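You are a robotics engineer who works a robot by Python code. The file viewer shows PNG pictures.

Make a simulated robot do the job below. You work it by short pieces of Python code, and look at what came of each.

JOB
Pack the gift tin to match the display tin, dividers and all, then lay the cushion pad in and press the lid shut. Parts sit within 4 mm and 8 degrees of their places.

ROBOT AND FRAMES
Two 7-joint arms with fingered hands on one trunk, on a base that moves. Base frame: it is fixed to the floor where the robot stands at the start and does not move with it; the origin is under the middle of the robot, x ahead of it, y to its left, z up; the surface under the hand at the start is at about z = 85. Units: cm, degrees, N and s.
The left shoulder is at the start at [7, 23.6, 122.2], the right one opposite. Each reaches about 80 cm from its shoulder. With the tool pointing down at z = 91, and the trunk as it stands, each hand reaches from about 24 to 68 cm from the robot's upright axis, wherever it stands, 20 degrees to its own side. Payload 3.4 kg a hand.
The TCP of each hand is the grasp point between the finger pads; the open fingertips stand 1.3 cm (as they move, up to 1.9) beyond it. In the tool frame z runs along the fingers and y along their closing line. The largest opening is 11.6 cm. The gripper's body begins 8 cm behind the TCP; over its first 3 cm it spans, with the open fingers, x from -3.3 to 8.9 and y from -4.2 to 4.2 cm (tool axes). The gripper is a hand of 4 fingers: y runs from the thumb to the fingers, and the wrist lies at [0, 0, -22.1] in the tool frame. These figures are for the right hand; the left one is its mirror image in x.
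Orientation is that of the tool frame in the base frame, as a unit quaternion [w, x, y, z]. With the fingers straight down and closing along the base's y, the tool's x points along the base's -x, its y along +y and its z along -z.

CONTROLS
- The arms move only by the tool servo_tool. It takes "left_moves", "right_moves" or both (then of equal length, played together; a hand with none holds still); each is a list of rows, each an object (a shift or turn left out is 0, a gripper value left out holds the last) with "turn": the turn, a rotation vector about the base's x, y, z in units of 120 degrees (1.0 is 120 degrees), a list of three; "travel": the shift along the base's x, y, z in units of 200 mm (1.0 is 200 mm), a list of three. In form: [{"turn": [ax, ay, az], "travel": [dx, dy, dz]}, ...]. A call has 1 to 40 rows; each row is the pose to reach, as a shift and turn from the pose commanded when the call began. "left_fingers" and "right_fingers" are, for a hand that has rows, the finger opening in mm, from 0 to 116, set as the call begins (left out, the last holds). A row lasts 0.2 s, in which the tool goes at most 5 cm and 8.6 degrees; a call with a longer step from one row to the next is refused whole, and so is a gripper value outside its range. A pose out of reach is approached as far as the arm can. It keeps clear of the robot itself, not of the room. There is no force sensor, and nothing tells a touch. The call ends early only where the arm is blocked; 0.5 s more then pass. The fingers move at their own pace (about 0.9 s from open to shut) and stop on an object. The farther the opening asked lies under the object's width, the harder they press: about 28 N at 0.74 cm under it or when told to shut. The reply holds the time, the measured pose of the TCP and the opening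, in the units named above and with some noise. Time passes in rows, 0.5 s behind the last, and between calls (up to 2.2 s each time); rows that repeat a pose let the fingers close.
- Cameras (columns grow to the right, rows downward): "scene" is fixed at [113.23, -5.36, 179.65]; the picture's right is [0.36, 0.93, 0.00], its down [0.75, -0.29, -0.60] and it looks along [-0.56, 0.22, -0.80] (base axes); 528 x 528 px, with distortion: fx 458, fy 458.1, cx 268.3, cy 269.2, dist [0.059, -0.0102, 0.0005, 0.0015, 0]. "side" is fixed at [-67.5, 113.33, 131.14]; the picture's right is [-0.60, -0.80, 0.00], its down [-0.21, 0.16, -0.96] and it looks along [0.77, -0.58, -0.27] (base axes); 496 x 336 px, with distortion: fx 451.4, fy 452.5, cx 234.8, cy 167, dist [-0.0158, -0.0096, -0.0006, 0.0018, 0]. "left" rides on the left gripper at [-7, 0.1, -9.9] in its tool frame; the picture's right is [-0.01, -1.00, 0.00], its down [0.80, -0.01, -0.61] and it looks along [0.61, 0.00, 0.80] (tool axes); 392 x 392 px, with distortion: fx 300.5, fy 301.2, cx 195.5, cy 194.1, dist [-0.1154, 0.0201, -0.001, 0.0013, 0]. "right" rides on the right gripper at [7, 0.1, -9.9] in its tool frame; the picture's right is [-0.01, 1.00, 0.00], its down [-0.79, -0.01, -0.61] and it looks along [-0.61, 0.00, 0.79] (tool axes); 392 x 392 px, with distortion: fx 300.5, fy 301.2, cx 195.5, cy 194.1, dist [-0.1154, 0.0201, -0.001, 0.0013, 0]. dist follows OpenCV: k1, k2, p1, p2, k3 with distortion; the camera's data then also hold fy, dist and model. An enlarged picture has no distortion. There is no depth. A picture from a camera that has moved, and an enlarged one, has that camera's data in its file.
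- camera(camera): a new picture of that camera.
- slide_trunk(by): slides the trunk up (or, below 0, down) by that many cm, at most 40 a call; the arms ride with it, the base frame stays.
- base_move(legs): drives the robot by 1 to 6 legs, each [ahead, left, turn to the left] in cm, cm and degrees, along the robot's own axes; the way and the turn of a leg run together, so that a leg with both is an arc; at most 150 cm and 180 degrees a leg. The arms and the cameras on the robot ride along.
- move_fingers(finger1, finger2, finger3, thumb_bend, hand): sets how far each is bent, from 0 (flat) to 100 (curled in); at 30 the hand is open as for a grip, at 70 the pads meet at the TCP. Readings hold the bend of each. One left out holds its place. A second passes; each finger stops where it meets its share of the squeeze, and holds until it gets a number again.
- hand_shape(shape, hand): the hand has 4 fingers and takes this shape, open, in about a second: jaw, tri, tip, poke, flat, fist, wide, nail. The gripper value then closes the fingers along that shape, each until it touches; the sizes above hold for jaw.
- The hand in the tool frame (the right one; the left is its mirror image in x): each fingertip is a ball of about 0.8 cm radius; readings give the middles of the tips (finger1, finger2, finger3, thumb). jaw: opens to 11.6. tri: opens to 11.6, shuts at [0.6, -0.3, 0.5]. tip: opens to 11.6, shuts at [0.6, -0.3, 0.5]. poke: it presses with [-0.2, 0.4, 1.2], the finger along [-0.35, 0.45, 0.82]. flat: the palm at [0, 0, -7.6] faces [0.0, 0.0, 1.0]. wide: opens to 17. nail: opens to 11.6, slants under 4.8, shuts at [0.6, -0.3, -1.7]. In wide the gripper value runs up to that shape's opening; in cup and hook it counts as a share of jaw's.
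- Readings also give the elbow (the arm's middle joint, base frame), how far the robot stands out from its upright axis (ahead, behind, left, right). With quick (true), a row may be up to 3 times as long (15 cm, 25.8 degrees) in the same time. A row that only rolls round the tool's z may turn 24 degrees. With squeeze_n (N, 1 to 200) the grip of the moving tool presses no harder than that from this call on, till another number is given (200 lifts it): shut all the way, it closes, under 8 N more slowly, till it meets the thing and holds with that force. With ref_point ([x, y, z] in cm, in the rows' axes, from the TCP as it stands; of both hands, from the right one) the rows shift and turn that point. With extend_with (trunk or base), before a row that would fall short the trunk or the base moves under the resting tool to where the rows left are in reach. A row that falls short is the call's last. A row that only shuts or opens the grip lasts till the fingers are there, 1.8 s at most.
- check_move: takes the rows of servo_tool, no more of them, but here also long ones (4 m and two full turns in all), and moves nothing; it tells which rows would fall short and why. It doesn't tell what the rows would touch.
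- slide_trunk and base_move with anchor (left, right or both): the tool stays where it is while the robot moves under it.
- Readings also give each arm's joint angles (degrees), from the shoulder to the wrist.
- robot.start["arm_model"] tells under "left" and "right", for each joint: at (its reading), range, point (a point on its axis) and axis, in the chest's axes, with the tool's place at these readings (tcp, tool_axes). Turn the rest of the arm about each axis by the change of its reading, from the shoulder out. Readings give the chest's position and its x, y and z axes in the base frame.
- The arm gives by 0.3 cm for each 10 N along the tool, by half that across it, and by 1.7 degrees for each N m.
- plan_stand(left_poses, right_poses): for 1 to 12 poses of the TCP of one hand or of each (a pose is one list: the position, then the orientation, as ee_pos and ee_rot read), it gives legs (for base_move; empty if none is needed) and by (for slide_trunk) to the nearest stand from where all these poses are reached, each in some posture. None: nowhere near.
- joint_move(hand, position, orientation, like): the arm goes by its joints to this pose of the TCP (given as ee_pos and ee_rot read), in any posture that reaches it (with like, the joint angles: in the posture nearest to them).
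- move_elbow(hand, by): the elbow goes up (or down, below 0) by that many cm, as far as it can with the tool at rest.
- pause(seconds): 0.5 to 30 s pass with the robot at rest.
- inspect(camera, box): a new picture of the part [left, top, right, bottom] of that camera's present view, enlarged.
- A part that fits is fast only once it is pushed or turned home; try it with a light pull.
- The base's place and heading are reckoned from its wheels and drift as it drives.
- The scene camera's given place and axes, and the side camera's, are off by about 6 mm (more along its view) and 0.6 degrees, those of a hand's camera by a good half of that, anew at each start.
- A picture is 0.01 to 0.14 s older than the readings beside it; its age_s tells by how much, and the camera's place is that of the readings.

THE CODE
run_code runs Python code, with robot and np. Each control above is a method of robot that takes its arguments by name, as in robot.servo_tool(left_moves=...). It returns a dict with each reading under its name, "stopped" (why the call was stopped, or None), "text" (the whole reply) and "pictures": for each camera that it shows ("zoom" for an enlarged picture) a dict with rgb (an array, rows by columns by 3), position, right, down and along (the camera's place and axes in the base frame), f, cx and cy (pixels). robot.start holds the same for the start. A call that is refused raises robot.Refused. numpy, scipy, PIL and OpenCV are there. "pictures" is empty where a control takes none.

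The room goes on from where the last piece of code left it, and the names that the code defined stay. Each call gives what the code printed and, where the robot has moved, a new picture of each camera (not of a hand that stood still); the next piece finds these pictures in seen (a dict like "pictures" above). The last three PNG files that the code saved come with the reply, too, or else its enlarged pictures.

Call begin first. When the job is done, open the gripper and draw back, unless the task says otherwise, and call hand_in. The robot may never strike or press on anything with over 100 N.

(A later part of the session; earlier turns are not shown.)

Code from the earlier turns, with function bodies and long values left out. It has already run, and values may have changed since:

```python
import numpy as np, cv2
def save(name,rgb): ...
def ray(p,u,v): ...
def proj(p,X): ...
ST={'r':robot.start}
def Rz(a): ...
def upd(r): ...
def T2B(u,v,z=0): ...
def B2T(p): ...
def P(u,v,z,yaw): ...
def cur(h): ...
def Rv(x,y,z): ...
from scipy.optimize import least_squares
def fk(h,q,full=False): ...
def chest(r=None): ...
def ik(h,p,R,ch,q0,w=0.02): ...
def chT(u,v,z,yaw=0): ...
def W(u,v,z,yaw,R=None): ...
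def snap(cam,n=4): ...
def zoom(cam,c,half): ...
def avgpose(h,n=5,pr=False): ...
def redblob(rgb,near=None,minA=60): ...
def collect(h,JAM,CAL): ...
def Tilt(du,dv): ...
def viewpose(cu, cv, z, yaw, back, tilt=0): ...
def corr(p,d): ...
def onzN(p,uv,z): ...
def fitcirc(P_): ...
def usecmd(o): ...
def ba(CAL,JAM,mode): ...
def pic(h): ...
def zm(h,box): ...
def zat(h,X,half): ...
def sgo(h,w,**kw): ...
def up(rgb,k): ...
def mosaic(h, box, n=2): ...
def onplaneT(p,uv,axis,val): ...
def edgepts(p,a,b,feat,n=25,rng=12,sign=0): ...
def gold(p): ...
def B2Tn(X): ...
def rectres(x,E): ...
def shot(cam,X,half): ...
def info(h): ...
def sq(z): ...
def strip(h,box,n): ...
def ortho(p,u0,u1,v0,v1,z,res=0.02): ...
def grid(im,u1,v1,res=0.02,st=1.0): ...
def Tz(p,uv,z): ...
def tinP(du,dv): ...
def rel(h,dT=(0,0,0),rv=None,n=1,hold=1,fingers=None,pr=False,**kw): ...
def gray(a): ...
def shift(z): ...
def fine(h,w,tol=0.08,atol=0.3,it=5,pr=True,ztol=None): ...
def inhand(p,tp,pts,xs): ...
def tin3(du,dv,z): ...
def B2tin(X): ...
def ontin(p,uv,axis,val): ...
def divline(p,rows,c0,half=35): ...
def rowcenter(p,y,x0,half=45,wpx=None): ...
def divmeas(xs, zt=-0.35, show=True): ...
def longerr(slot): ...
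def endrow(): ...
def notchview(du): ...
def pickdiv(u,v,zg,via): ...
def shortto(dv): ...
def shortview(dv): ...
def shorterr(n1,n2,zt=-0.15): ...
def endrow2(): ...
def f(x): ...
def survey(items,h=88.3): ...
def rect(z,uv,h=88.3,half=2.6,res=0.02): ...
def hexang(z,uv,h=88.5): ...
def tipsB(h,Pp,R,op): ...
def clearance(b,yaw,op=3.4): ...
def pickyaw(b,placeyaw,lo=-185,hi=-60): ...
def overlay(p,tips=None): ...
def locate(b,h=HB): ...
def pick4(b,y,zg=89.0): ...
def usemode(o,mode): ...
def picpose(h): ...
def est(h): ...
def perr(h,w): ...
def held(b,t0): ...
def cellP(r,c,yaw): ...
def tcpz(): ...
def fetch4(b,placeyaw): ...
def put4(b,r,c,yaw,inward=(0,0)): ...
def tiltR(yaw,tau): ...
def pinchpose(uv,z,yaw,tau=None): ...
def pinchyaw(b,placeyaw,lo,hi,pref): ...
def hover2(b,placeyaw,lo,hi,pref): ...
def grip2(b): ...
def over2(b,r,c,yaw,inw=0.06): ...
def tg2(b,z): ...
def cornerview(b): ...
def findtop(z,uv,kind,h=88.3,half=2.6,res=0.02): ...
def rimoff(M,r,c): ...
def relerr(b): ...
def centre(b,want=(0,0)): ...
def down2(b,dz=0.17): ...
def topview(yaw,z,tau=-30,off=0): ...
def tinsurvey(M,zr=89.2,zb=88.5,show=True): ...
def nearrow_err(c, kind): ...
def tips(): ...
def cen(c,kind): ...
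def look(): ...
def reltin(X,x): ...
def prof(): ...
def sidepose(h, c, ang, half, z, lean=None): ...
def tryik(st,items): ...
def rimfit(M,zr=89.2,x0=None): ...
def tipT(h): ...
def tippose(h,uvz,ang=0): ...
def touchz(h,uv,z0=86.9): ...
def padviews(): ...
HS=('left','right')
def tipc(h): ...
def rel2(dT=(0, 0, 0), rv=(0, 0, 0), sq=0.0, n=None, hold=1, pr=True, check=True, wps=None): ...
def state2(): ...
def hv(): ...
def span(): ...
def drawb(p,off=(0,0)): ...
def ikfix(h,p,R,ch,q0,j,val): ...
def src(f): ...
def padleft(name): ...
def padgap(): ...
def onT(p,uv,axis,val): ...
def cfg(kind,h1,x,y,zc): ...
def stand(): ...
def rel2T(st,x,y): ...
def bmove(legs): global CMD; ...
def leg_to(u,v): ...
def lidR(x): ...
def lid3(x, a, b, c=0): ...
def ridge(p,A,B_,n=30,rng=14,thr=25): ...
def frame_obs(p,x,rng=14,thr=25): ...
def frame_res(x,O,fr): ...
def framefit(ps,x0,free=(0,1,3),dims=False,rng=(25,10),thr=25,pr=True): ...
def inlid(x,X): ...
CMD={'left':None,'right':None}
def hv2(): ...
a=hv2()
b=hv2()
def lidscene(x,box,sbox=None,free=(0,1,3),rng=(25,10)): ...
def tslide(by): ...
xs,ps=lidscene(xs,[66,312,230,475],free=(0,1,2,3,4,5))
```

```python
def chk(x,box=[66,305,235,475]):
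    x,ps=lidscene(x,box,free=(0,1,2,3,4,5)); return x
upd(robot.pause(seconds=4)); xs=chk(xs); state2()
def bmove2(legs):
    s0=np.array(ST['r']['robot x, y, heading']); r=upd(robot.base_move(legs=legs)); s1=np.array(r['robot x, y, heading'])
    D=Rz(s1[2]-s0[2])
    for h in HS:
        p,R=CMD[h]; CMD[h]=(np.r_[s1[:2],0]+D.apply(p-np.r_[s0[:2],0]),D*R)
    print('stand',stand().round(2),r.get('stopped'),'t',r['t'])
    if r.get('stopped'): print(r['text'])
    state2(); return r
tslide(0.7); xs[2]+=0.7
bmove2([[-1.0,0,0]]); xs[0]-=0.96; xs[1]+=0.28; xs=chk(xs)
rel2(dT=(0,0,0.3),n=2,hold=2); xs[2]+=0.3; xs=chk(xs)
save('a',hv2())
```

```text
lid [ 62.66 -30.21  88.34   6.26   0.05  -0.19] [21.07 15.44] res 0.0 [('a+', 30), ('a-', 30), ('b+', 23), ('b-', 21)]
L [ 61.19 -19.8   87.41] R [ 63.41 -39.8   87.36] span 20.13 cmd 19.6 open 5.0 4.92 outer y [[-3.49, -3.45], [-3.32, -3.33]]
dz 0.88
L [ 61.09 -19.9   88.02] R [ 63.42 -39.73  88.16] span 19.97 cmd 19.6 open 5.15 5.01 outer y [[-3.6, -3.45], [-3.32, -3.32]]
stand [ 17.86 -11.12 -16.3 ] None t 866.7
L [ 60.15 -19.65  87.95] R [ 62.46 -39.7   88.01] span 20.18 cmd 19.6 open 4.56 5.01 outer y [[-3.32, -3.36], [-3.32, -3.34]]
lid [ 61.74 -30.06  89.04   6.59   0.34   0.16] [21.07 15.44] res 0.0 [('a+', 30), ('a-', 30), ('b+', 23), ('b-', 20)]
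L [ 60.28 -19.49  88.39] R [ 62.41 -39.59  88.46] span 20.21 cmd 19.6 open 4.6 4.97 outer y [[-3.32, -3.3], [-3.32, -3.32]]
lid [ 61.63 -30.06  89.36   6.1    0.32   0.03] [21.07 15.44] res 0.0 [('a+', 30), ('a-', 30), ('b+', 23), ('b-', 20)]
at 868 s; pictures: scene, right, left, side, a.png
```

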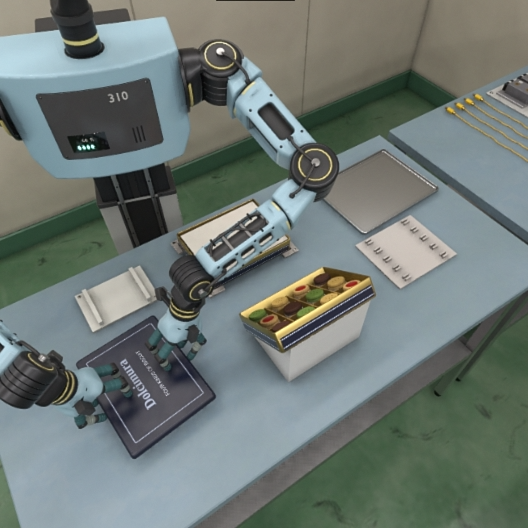

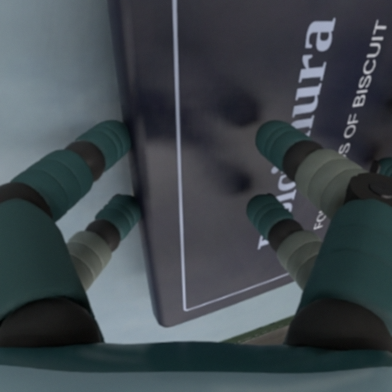

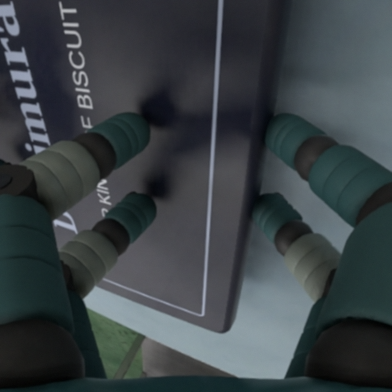

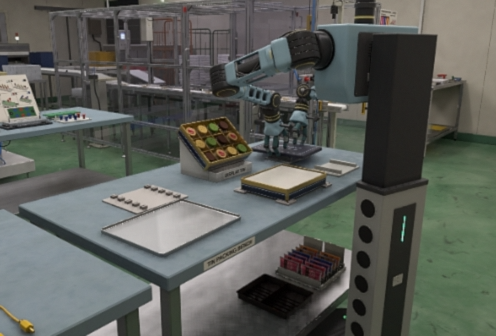

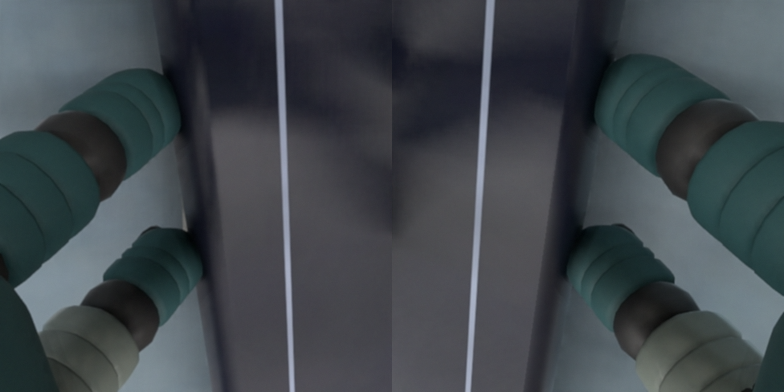

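```python
rel2(dT=(0,0,0.4),rv=(0,0,8),n=8,hold=2); xs[2]+=0.4; xs[3]+=8; xs=chk(xs,[60,295,235,475])
print(ST['r']['left_joint angles'],ST['r']['right_joint angles'])
if abs(xs[2]-(tipT('left')[2]+tipT('right')[2])/2-1.0)<0.35 and abs(xs[4])<2:
    rel2(rv=(0,0,8),n=8,hold=2); xs[3]+=8; xs=chk(xs,[60,295,235,475])
print(ST['r']['left_joint angles'],ST['r']['right_joint angles'])
save('a',hv2())
```

```text
L [ 58.82 -19.92  88.86] R [ 63.8  -39.37  88.9 ] span 20.08 cmd 19.6 open 4.48 5.08 outer y [[-3.32, -3.34], [-3.38, -3.38]]
lid [ 61.68 -30.07  89.79  14.07   0.11   0.36] [21.07 15.44] res 0.0 [('a+', 30), ('a-', 30), ('b+', 23), ('b-', 20)]
[66.9, 31.6, -97.2, 104.2, 57.7, -56.5, 20.2] [49.5, 25.1, -55.1, 68.0, -107.2, 87.9, 91.0]
L [ 57.48 -20.21  88.81] R [ 65.21 -38.84  88.79] span 20.16 cmd 19.6 open 4.76 5.03 outer y [[-3.39, -3.36], [-3.37, -3.36]]
lid [ 61.77 -29.95  89.74  22.55   0.7    0.32] [21.07 15.44] res 0.0 [('a+', 30), ('a-', 30), ('b+', 24), ('b-', 20)]
[65.0, 30.3, -96.4, 106.4, 51.5, -60.1, 32.8] [53.4, 20.1, -57.0, 59.1, -106.8, 89.8, 80.9]
at 874 s; pictures: scene, right, left, side, a.png
```

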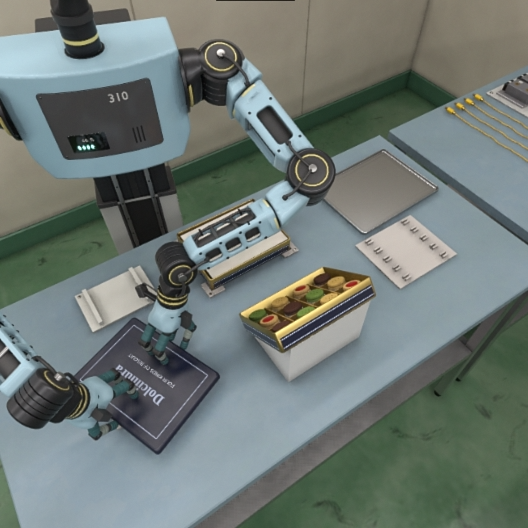

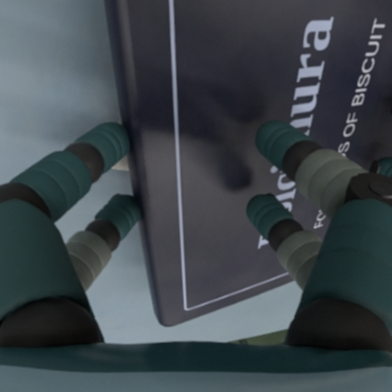

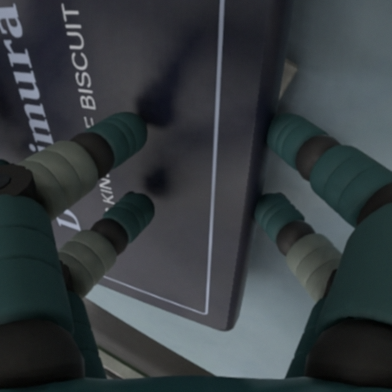

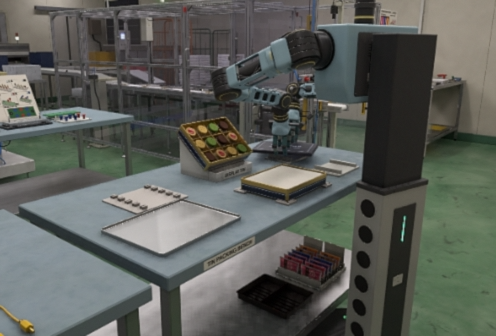

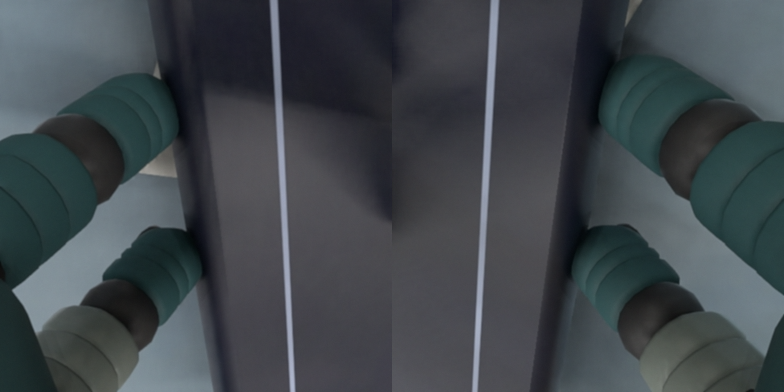

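```python
tslide(3.1); xs[2]+=3.1
def lidpred(xs,s0,s1):
    a=np.radians(s1[2]-s0[2]); d=xs[:2]-s0[:2]; x=xs.copy(); x[:2]=s1[:2]+[d[0]*np.cos(a)-d[1]*np.sin(a),d[0]*np.sin(a)+d[1]*np.cos(a)]; x[3]+=s1[2]-s0[2]; x[4:]=0; return x
def lidbox(x,cam='scene',m=14):
    p=pic(cam); q=proj(p,[lid3(x,a,b,c) for a in (-12.5,12.5) for b in (-9.7,9.7) for c in (0,-1.4)]); return [int(q[:,0].min()-m/2),int(q[:,1].min()-m/2),int(q[:,0].max()+m/2),int(q[:,1].max()+m/2)]
def carry(leg):
    global xs,PS
    s0=stand(); bmove2([leg]); xs=lidpred(xs,s0,stand()); pred=xs.copy()
    xs,PS=lidscene(xs,lidbox(xs),free=(0,1,2,3,4,5),rng=(30,10)); print('vs pred',(xs-pred).round(2),'lid-tip z',(xs[2]-(tipT('left')[2]+tipT('right')[2])/2).round(2))
carry(leg_to(-8,-11.1))
save('a',hv2())
```

```text
dz 2.83
L [ 57.52 -20.38  91.94] R [ 65.18 -38.87  91.81] span 20.02 cmd 19.6 open 4.62 5.03 outer y [[-3.3, -3.37], [-3.37, -3.3]]
stand [ -8.21 -10.85 -16.8 ] None t 877.5
L [ 31.67 -20.59  92.03] R [ 39.03 -39.26  91.89] span 20.07 cmd 19.6 open 4.85 5.01 outer y [[-3.49, -3.48], [-3.37, -3.28]]
lid [ 35.5  -30.13  92.79  22.11   0.62   0.32] [21.07 15.44] res 0.001 [('a+', 30), ('a-', 21), ('b+', 22), ('b-', 23)]
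vs pred [-0.03 -0.06 -0.04  0.06  0.62  0.32] lid-tip z 0.92
at 877 s; pictures: scene, right, left, side, a.png
```

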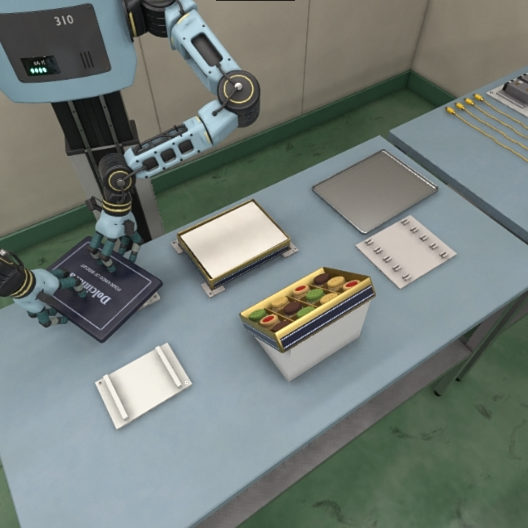

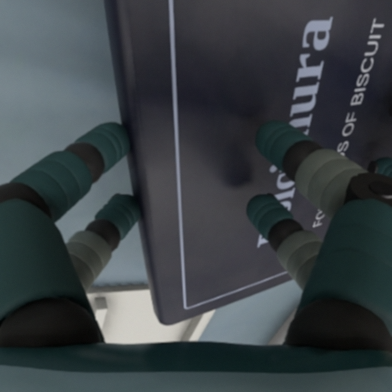

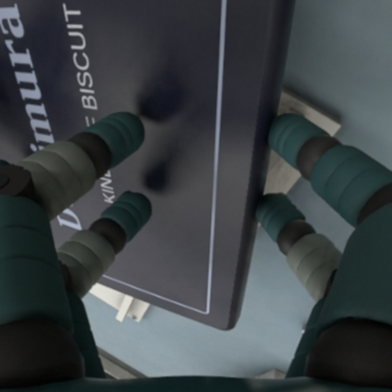

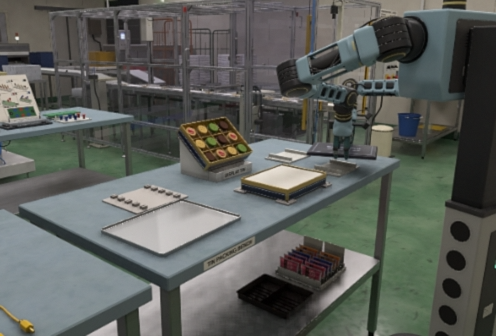

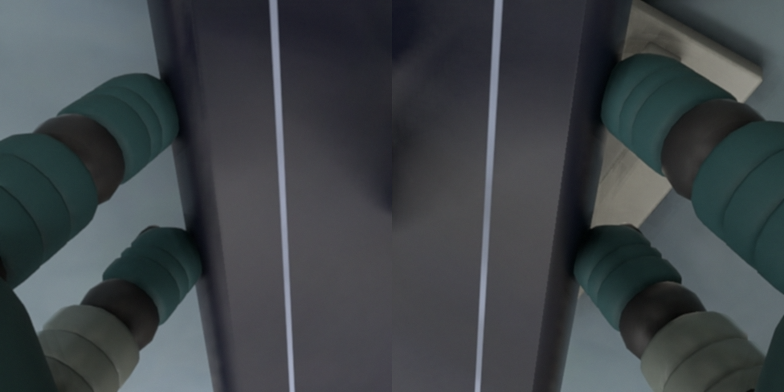

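```python
TS=mosaic('scene',[168,190,304,300],2); TD=mosaic('side',[232,150,334,208],2)
def tin_3(x,a,b,z):
    t=np.radians(x[3]); return T2B(x[0]+a*np.cos(t)-b*np.sin(t),x[1]+a*np.sin(t)+b*np.cos(t),z)
def rimlines(x):
    a,b=x[4]/2,x[5]/2; z=x[2]
    return {'u+':(tin_3(x,a,-b+2,z),tin_3(x,a,b-2,z)),'u-':(tin_3(x,-a,-b+2,z),tin_3(x,-a,b-2,z)),'v+':(tin_3(x,-a+2,b,z),tin_3(x,a-2,b,z)),'v-':(tin_3(x,-a+2,-b,z),tin_3(x,a-2,-b,z))}
xt0=np.array([38.05,5.3,89.2,0.6,17.85,23.7])
OB=[]; ims=[]
for p in (TS,TD):
    g=p['rgb'].astype(float); f=np.clip((g[...,0]-g[...,2])/(g[...,0]+g[...,2]+1),0.05,0.35); im=p['rgb'].copy()
    for nm,(A_,B_) in rimlines(xt0).items():
        a,b=proj(p,[A_+[0,0,.17],B_+[0,0,.17]]); 
        if a[0]>b[0]: a,b=b,a
        E=edgepts(p,a,b,f,n=25,rng=7,sign=1); OB.append((p,nm,E))
        for e in E: cv2.circle(im,(int(round(e[0])),int(round(e[1]))),1,(255,0,0),-1)
    ims.append(im)
def rimres(x,OB,r=0.13):
    L=rimlines(x); out=[]
    for p,nm,E in OB:
        A_,B_=L[nm]; t=(B_-A_)/np.linalg.norm(B_-A_); 
        for e in E:
            o,d=ray(p,*e); n=np.cross(d,t); n/=np.linalg.norm(n); n*=np.sign(n[2]); out.append((o-A_)@n-r)
    return np.array(out)
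s=least_squares(rimres,xt0,args=(OB,),loss='soft_l1',f_scale=0.02); xt=s.x; print(xt.round(3),[np.median(v).round(3) for v in s.fun.reshape(8,-1)],np.std(s.fun).round(3))
for k,O in (('scene',OB[:4]),('side',OB[4:])):
    s=least_squares(lambda y:rimres(np.r_[y[:2],xt[2],y[2:]],O),np.r_[xt[:2],xt[3:]],loss='soft_l1',f_scale=0.02); print(k,s.x.round(3))
save('a',ims[0]); save('b',ims[1])
```

```text
[37.95  5.31 89.25  0.69 17.97 23.8 ] [np.float64(0.014), np.float64(0.013), np.float64(-0.008), np.float64(-0.039), np.float64(0.031), np.float64(0.032), np.float64(-0.109), np.float64(-0.145)] 0.07
scene [37.94  5.29  0.75 17.97 23.83]
side [38.01  5.69  0.48 17.98 23.61]
at 877 s; pictures: a.png, b.png
```

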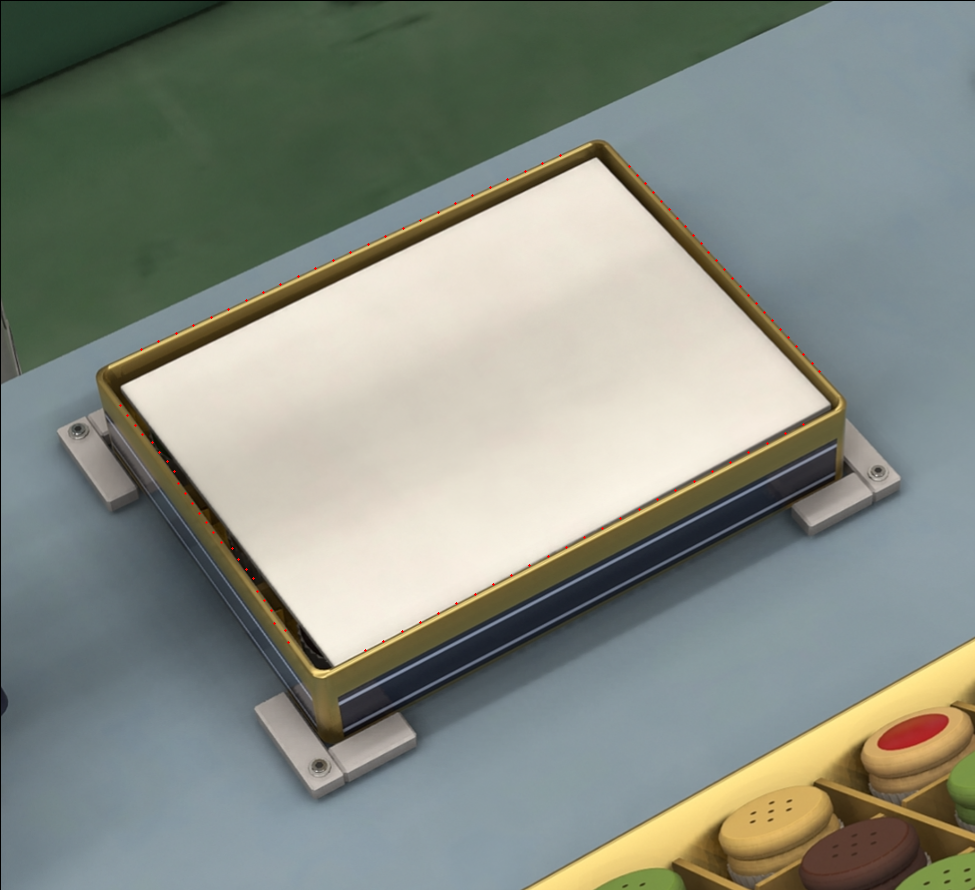

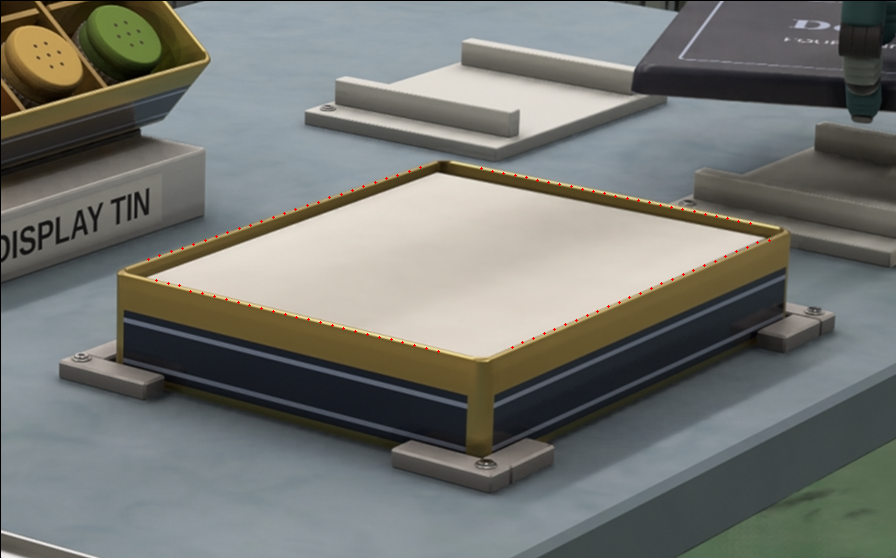

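```python
TG=np.array([37.93,5.36,90.68])
carry([0,0,22.])
print(stand())
carry([0,0,22.])
save('a',hv2()); save('b',PS[0]['rgb'])
```

```text
stand [ -8.25 -10.98   4.1 ] None t 879.9
L [32.32 -5.88 91.95] R [ 46.03 -20.44  91.92] span 20.0 cmd 19.6 open 4.78 5.07 outer y [[-3.49, -3.39], [-3.37, -3.31]]
lid [ 39.25 -12.78  92.84  43.46   0.81   0.25] [21.07 15.44] res 0.001 [('a+', 30), ('a-', 7), ('b+', 24), ('b-', 19)]
vs pred [-0.21  0.62  0.05  0.45  0.81  0.25] lid-tip z 0.94
[ -8.25 -10.98   4.1 ]
stand [ -8.08 -11.23  26.2 ] None t 882.3
L [27.43  8.94 91.94] R [45.67  0.52 91.81] span 20.09 cmd 19.6 open 4.66 5.07 outer y [[-3.35, -3.39], [-3.37, -3.22]]
lid [36.12  5.69 92.85 66.14  0.66  0.24] [21.07 15.44] res 0.001 [('a+', 30), ('a-', 21), ('b+', 7), ('b-', 22)]
vs pred [-0.49  0.71  0.01  0.58  0.66  0.24] lid-tip z 1.03
at 882 s; pictures: scene, right, left, side, a.png, b.png
```

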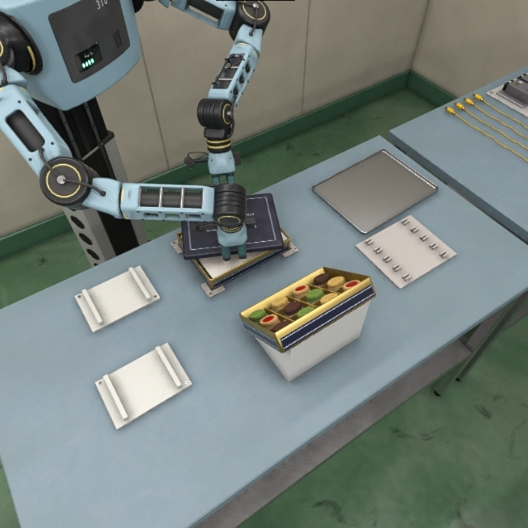

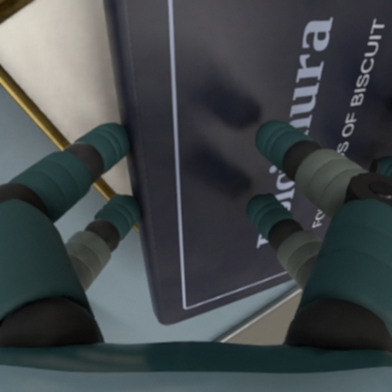

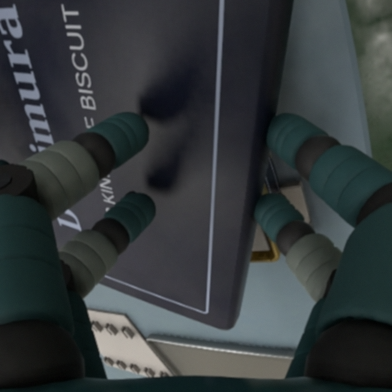

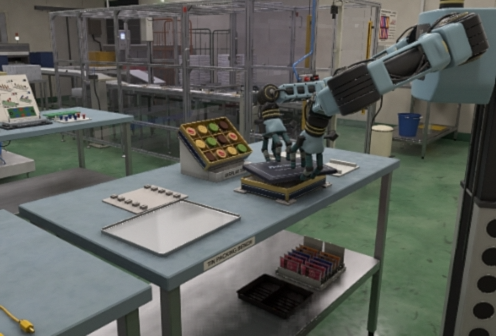

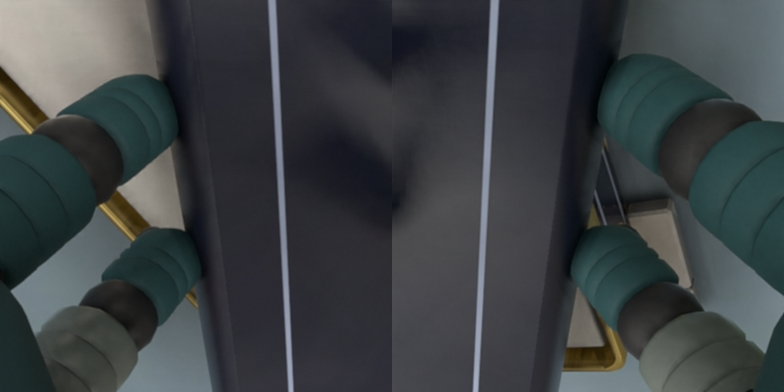

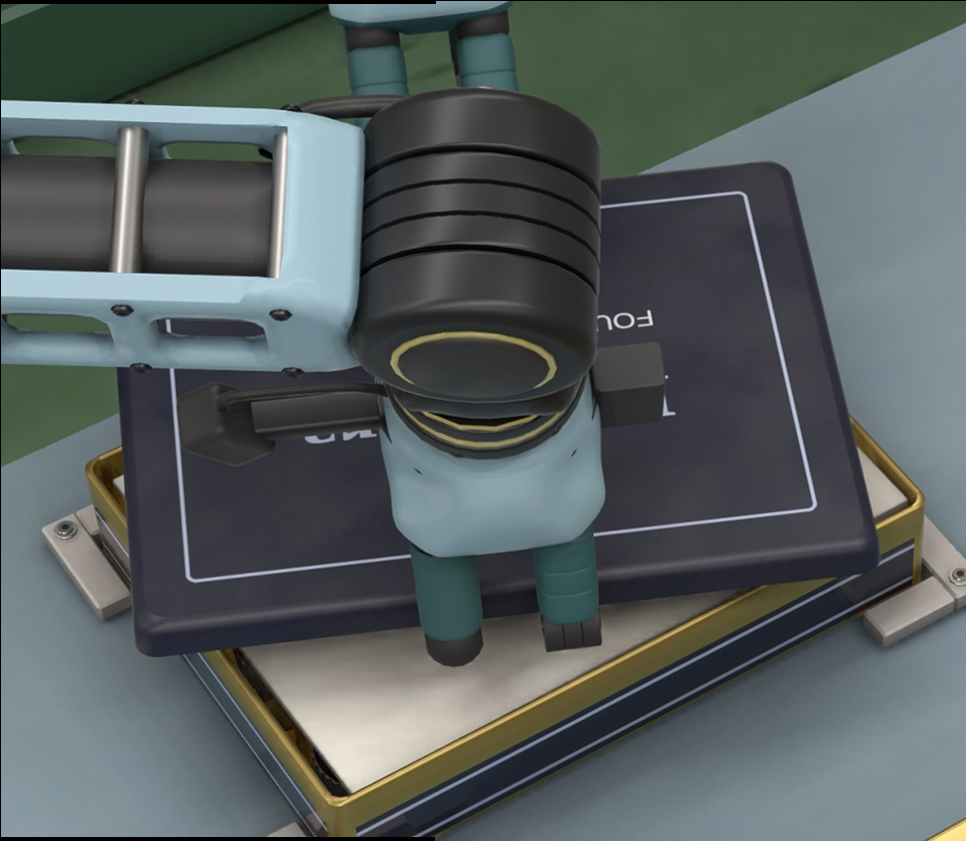

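```python
def arc(deg):
    t=np.radians(deg); return [float(-5.5*t),float(-47.3*t),float(deg)]
carry(arc(12))
carry(arc(TG[2]-xs[3]))
save('a',hv2()); save('b',PS[0]['rgb']); save('c',mosaic('side',[232,140,334,208],2)['rgb'])
```

```text
stand [ -3.99 -19.93  38.3 ] None t 884.3
L [26.86  7.04 92.02] R [46.51  2.55 91.95] span 20.15 cmd 19.6 open 4.75 4.92 outer y [[-3.35, -3.39], [-3.37, -3.31]]
lid [35.94  5.81 92.81 78.42  0.28  0.27] [21.07 15.44] res 0.001 [('a+', 24), ('a-', 22), ('b-', 21)]
vs pred [ 0.26 -0.07 -0.03  0.18  0.28  0.27] lid-tip z 0.92
stand [  2.34 -27.85  49.8 ] None t 886.4
L [26.83  4.91 91.97] R [46.67  4.7  91.94] span 19.84 cmd 19.6 open 5.07 4.92 outer y [[-3.63, -3.48], [-3.37, -3.36]]
lid [35.95  5.79 92.76 90.39  0.75  0.09] [21.07 15.44] res 0.001 [('a+', 9), ('a-', 20), ('b-', 20)]
vs pred [-0.39  0.45 -0.05  0.47  0.75  0.09] lid-tip z 0.86
at 886 s; pictures: scene, right, left, side, a.png, b.png, c.png
```

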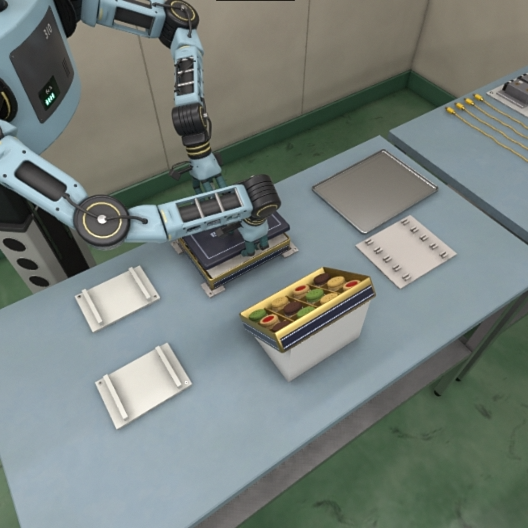

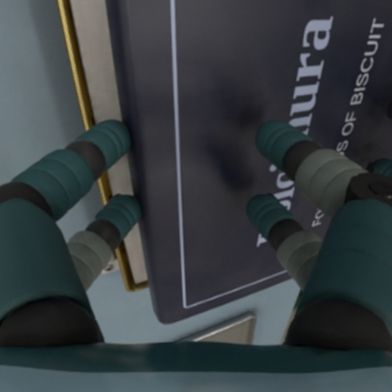

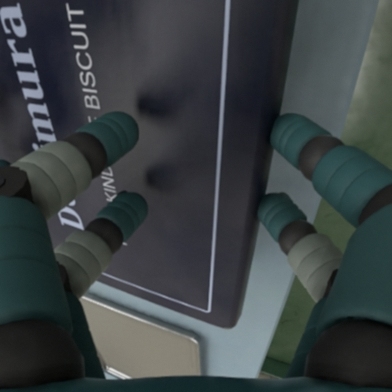

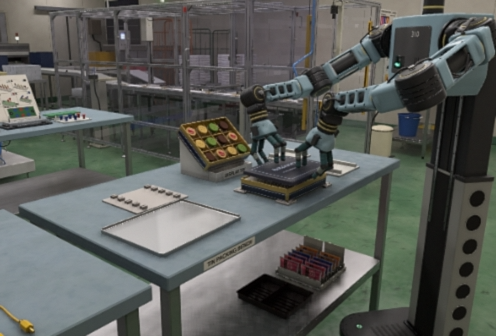

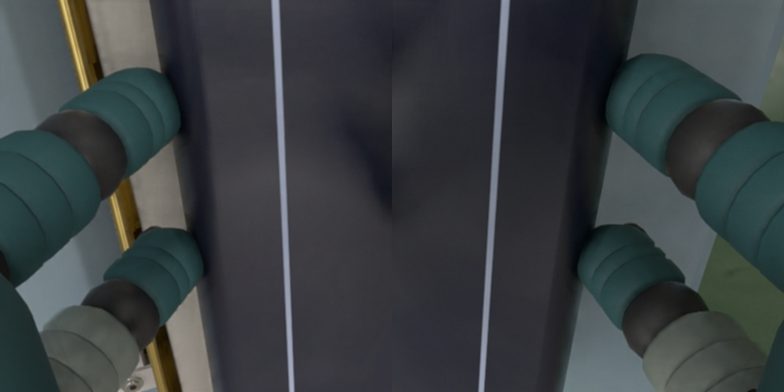

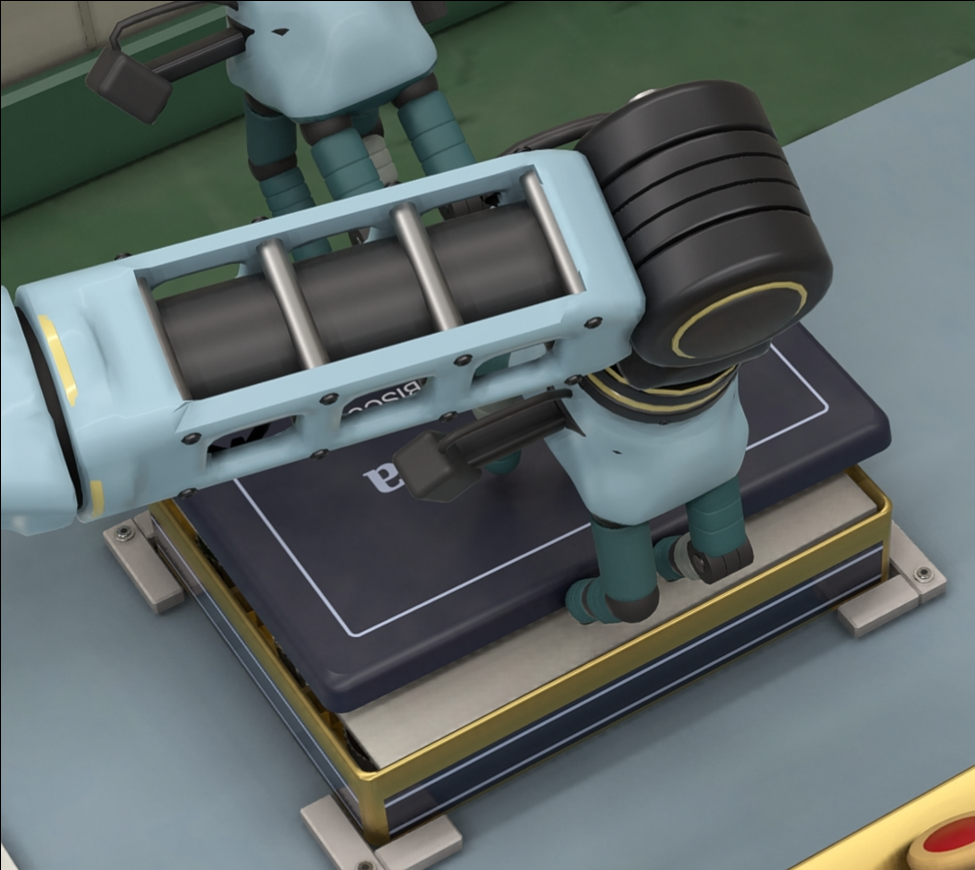

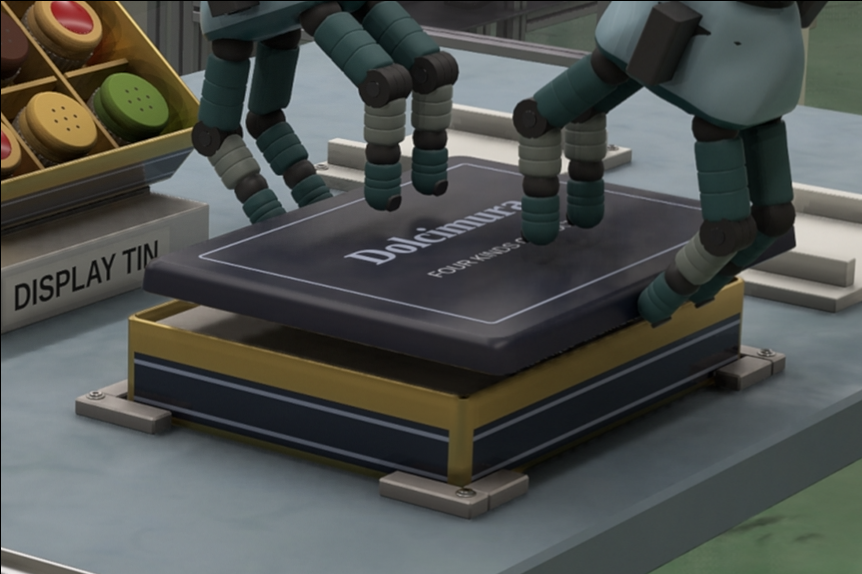

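```python
SH=T2B(-0.07,-0.34,0)
def sidemos(box=[232,145,334,208]):
    M=mosaic('side',box,2); M['position']=np.array(M['position'])+SH; return M
def meas(x,pr=True):
    Ms=mosaic('scene',[168,180,304,300],2); Md=sidemos()
    y=framefit([Ms,Md],x,free=(0,1,2,3,4,5),rng=(16,8),thr=15)
    print('  error to target du %.2f dv %.2f yaw %.2f | top z %.2f | tilt pitch %.2f roll %.2f'%(y[0]-TG[0],y[1]-TG[1],y[3]-TG[2],y[2],y[4],y[5]))
    return y,Ms,Md
d=TG[:2]-xs[:2]; a=np.radians(-1.7); d=np.array([d[0]*np.cos(a)-d[1]*np.sin(a),d[0]*np.sin(a)+d[1]*np.cos(a)])
rel2(dT=(d[0],d[1],-0.9),rv=(0,0,TG[2]-xs[3]),n=6,hold=2)
xs=np.array([TG[0],TG[1],xs[2]-0.9,TG[2],0.4,0.1])
xs,Ms,Md=meas(xs); save('a',Ms['rgb']); save('b',Md['rgb']); save('c',hv2())
print(ST['r']['left_joint angles'],ST['r']['right_joint angles'])
```

```text
L [28.82  4.55 90.97] R [48.89  4.02 91.07] span 20.08 cmd 19.6 open 4.85 5.02 outer y [[-3.5, -3.48], [-3.37, -3.32]]
lid [38.01  5.33 91.91 90.92  1.21 -0.21] [21.07 15.44] res 0.019 [('a+', 7), ('a-', 21), ('b-', 20), ('a+', 30), ('a-', 18), ('b+', 24), ('b-', 21)]
  error to target du 0.08 dv -0.03 yaw 0.24 | top z 91.91 | tilt pitch 1.21 roll -0.21
[64.9, 25.7, -96.6, 101.1, 52.0, -59.5, 32.3] [54.1, 20.1, -56.7, 54.9, -106.9, 89.4, 76.6]
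at 889 s; pictures: scene, right, left, side, a.png, b.png, c.png
```

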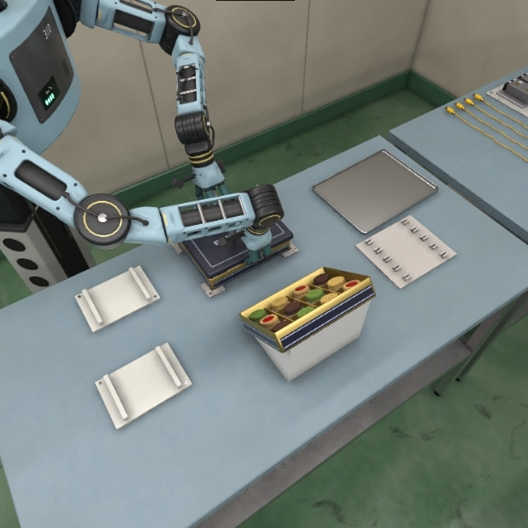

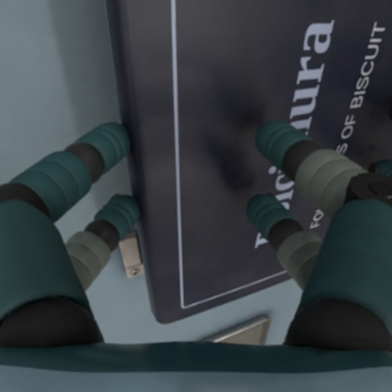

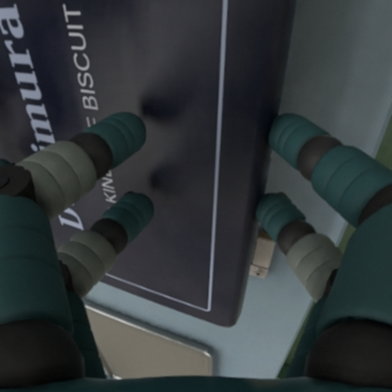

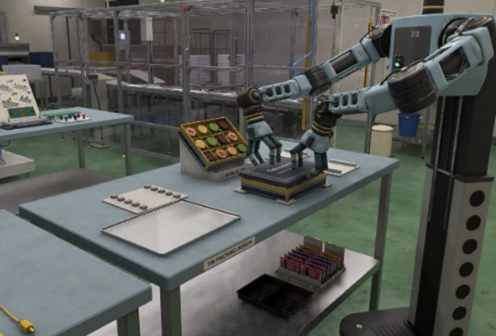

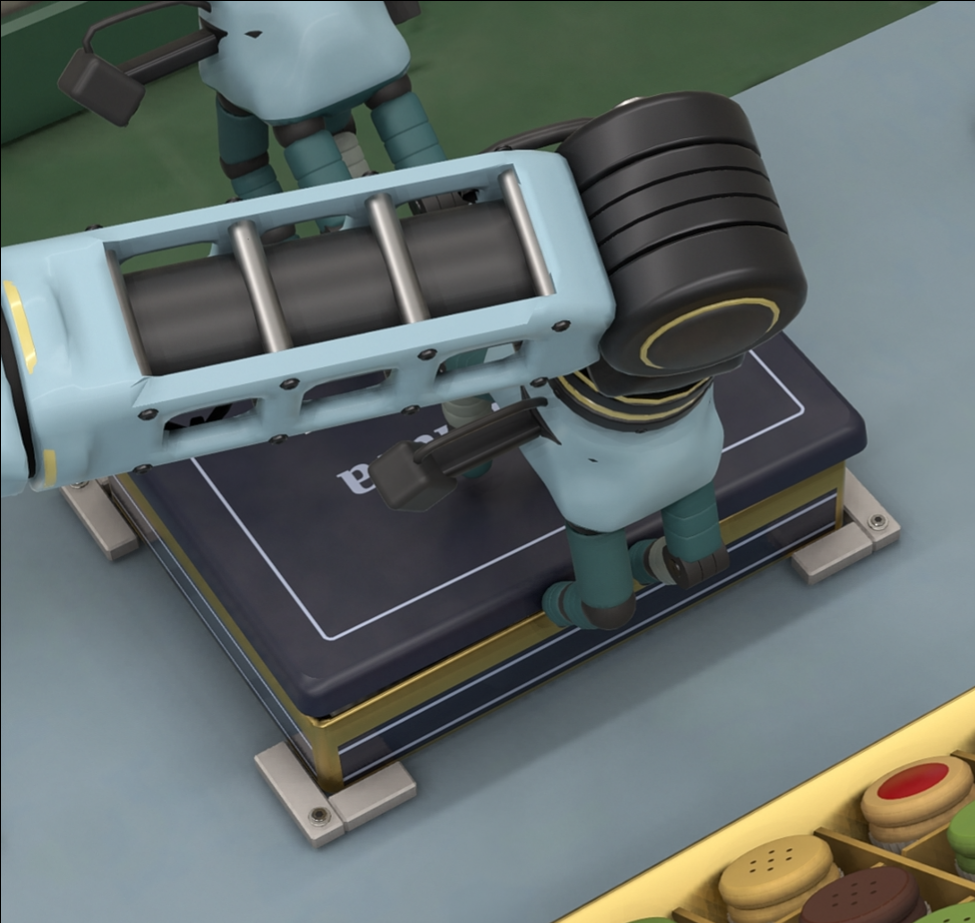

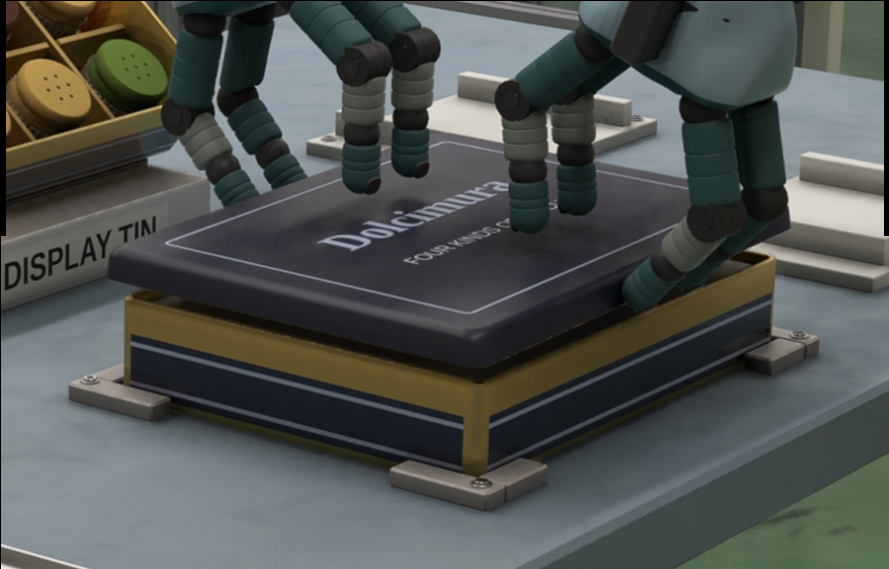

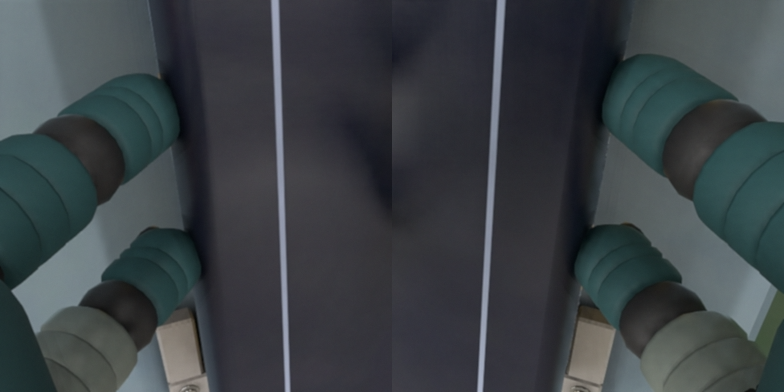

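```python
rel2(dT=(-0.06,0.03,-0.75),rv=(1.05,0,-0.2),n=5,hold=2)
xs=np.array([TG[0],TG[1],xs[2]-0.75,TG[2],0.1,-0.2])
xs,Ms,Md=meas(xs); save('a',Ms['rgb']); save('b',Md['rgb'])
save('c',np.hstack([zm('right',[100,200,220,340])['rgb'],zm('left',[180,200,300,340])['rgb']]))
```

```text
L [28.68  4.34 90.34] R [48.76  4.07 90.22] span 20.08 cmd 19.6 open 4.69 5.01 outer y [[-3.38, -3.44], [-3.37, -3.32]]
lid [37.85  5.24 91.13 91.16  0.79 -0.04] [21.07 15.44] res 0.022 [('a+', 7), ('a-', 22), ('b-', 20), ('a+', 30), ('a-', 17), ('b+', 23), ('b-', 22)]
  error to target du -0.08 dv -0.12 yaw 0.48 | top z 91.13 | tilt pitch 0.79 roll -0.04
at 891 s; pictures: scene, right, left, side, a.png, b.png, c.png
```

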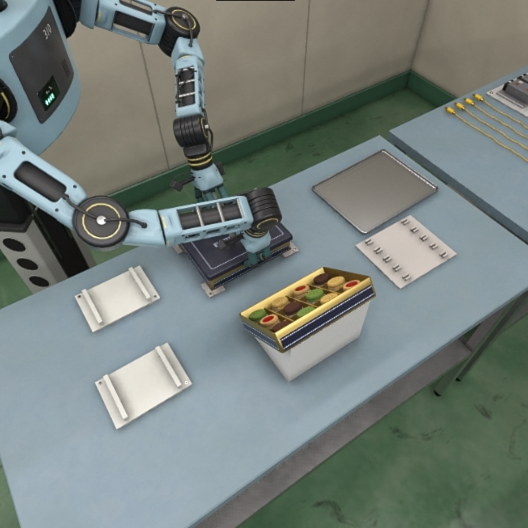

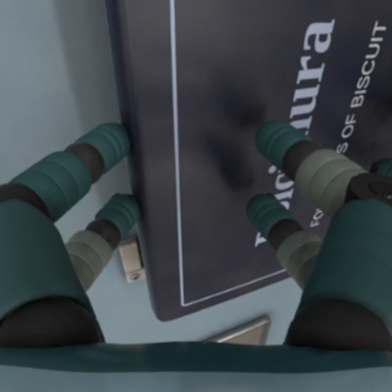

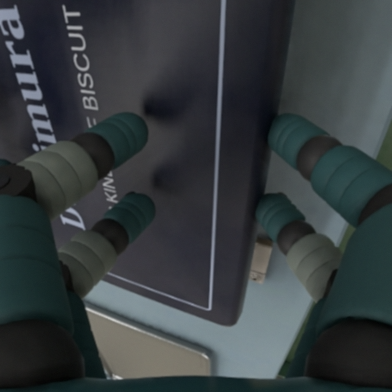

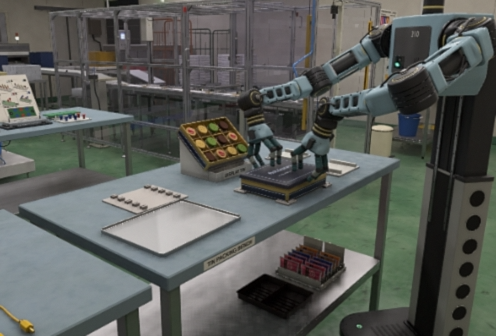

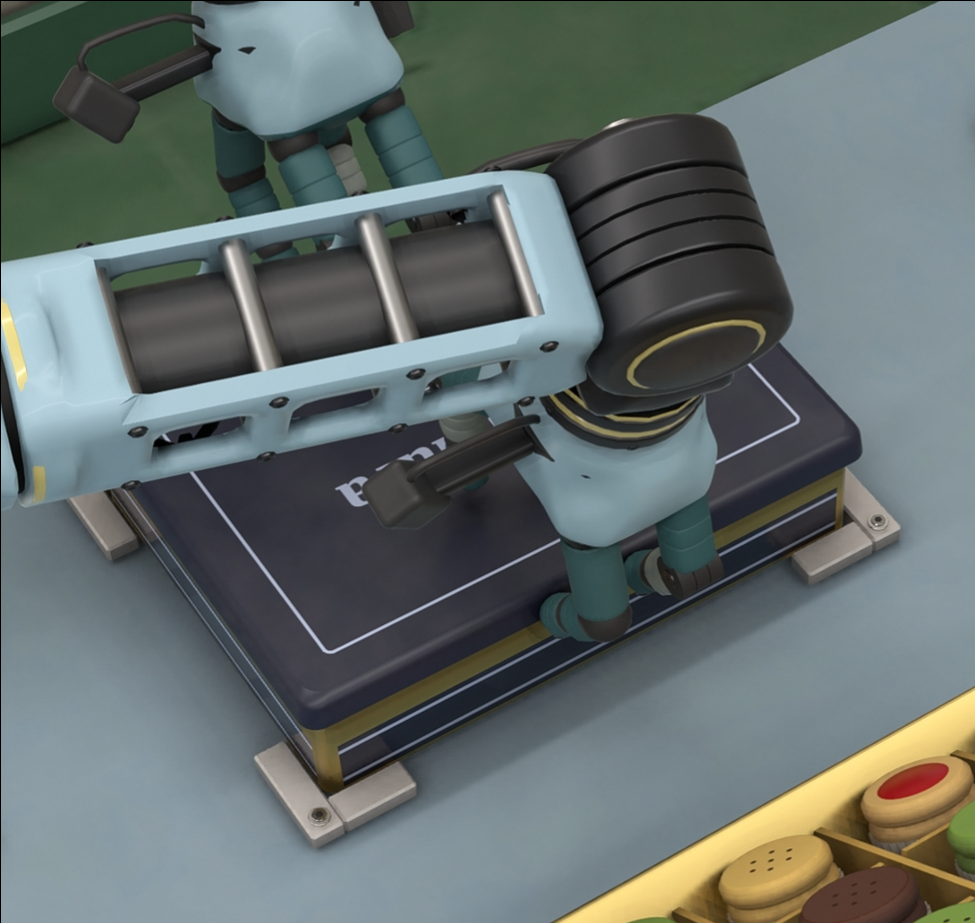

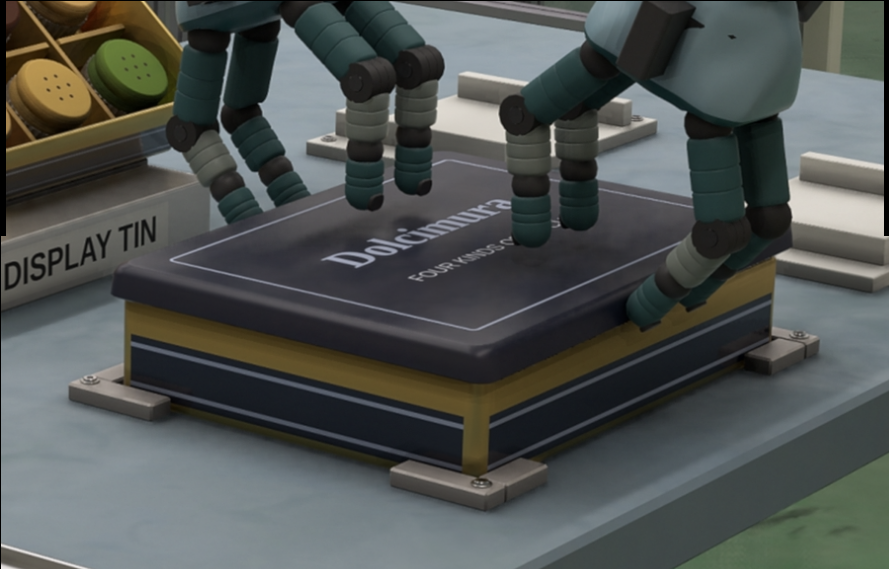

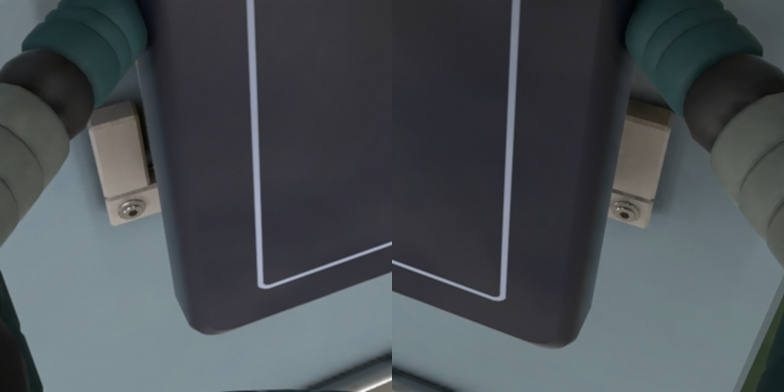

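```python
rel2(dT=(0.08,0.12,-0.15),rv=(0.7,0,-0.45),n=3,hold=2)
xs=np.array([TG[0],TG[1],xs[2]-0.15,TG[2],0.2,0]); xs,Ms,Md=meas(xs)
if abs(xs[0]-TG[0])<0.16 and abs(xs[1]-TG[1])<0.16 and abs(xs[3]-TG[2])<0.6:
    rel2(dT=((TG[0]-xs[0])*0.6,(TG[1]-xs[1])*0.6,-0.55),n=4,hold=2)
    xs[2]-=0.55; xs,Ms,Md=meas(xs)
save('a',Ms['rgb']); save('b',Md['rgb']); save('c',hv2())
```

```text
L [28.72  4.48 90.17] R [48.83  3.99 90.12] span 20.12 cmd 19.6 open 4.77 5.0 outer y [[-3.38, -3.4], [-3.37, -3.24]]
lid [38.    5.35 90.96 90.47 -0.71 -0.06] [21.07 15.44] res 0.021 [('a+', 6), ('a-', 22), ('b-', 20), ('a+', 30), ('a-', 16), ('b+', 22), ('b-', 22)]
  error to target du 0.07 dv -0.01 yaw -0.21 | top z 90.96 | tilt pitch -0.71 roll -0.06
L [28.82  4.58 89.67] R [48.74  4.06 89.5 ] span 19.93 cmd 19.6 open 5.17 4.99 outer y [[-3.62, -3.63], [-3.37, -3.24]]
lid [37.85  5.37 90.33 90.75  0.62 -0.32] [21.07 15.44] res 0.019 [('a+', 6), ('a-', 22), ('b-', 20), ('a+', 30), ('a-', 15), ('b+', 23), ('b-', 21)]
  error to target du -0.08 dv 0.01 yaw 0.07 | top z 90.33 | tilt pitch 0.62 roll -0.32
at 894 s; pictures: scene, right, left, side, a.png, b.png, c.png
```

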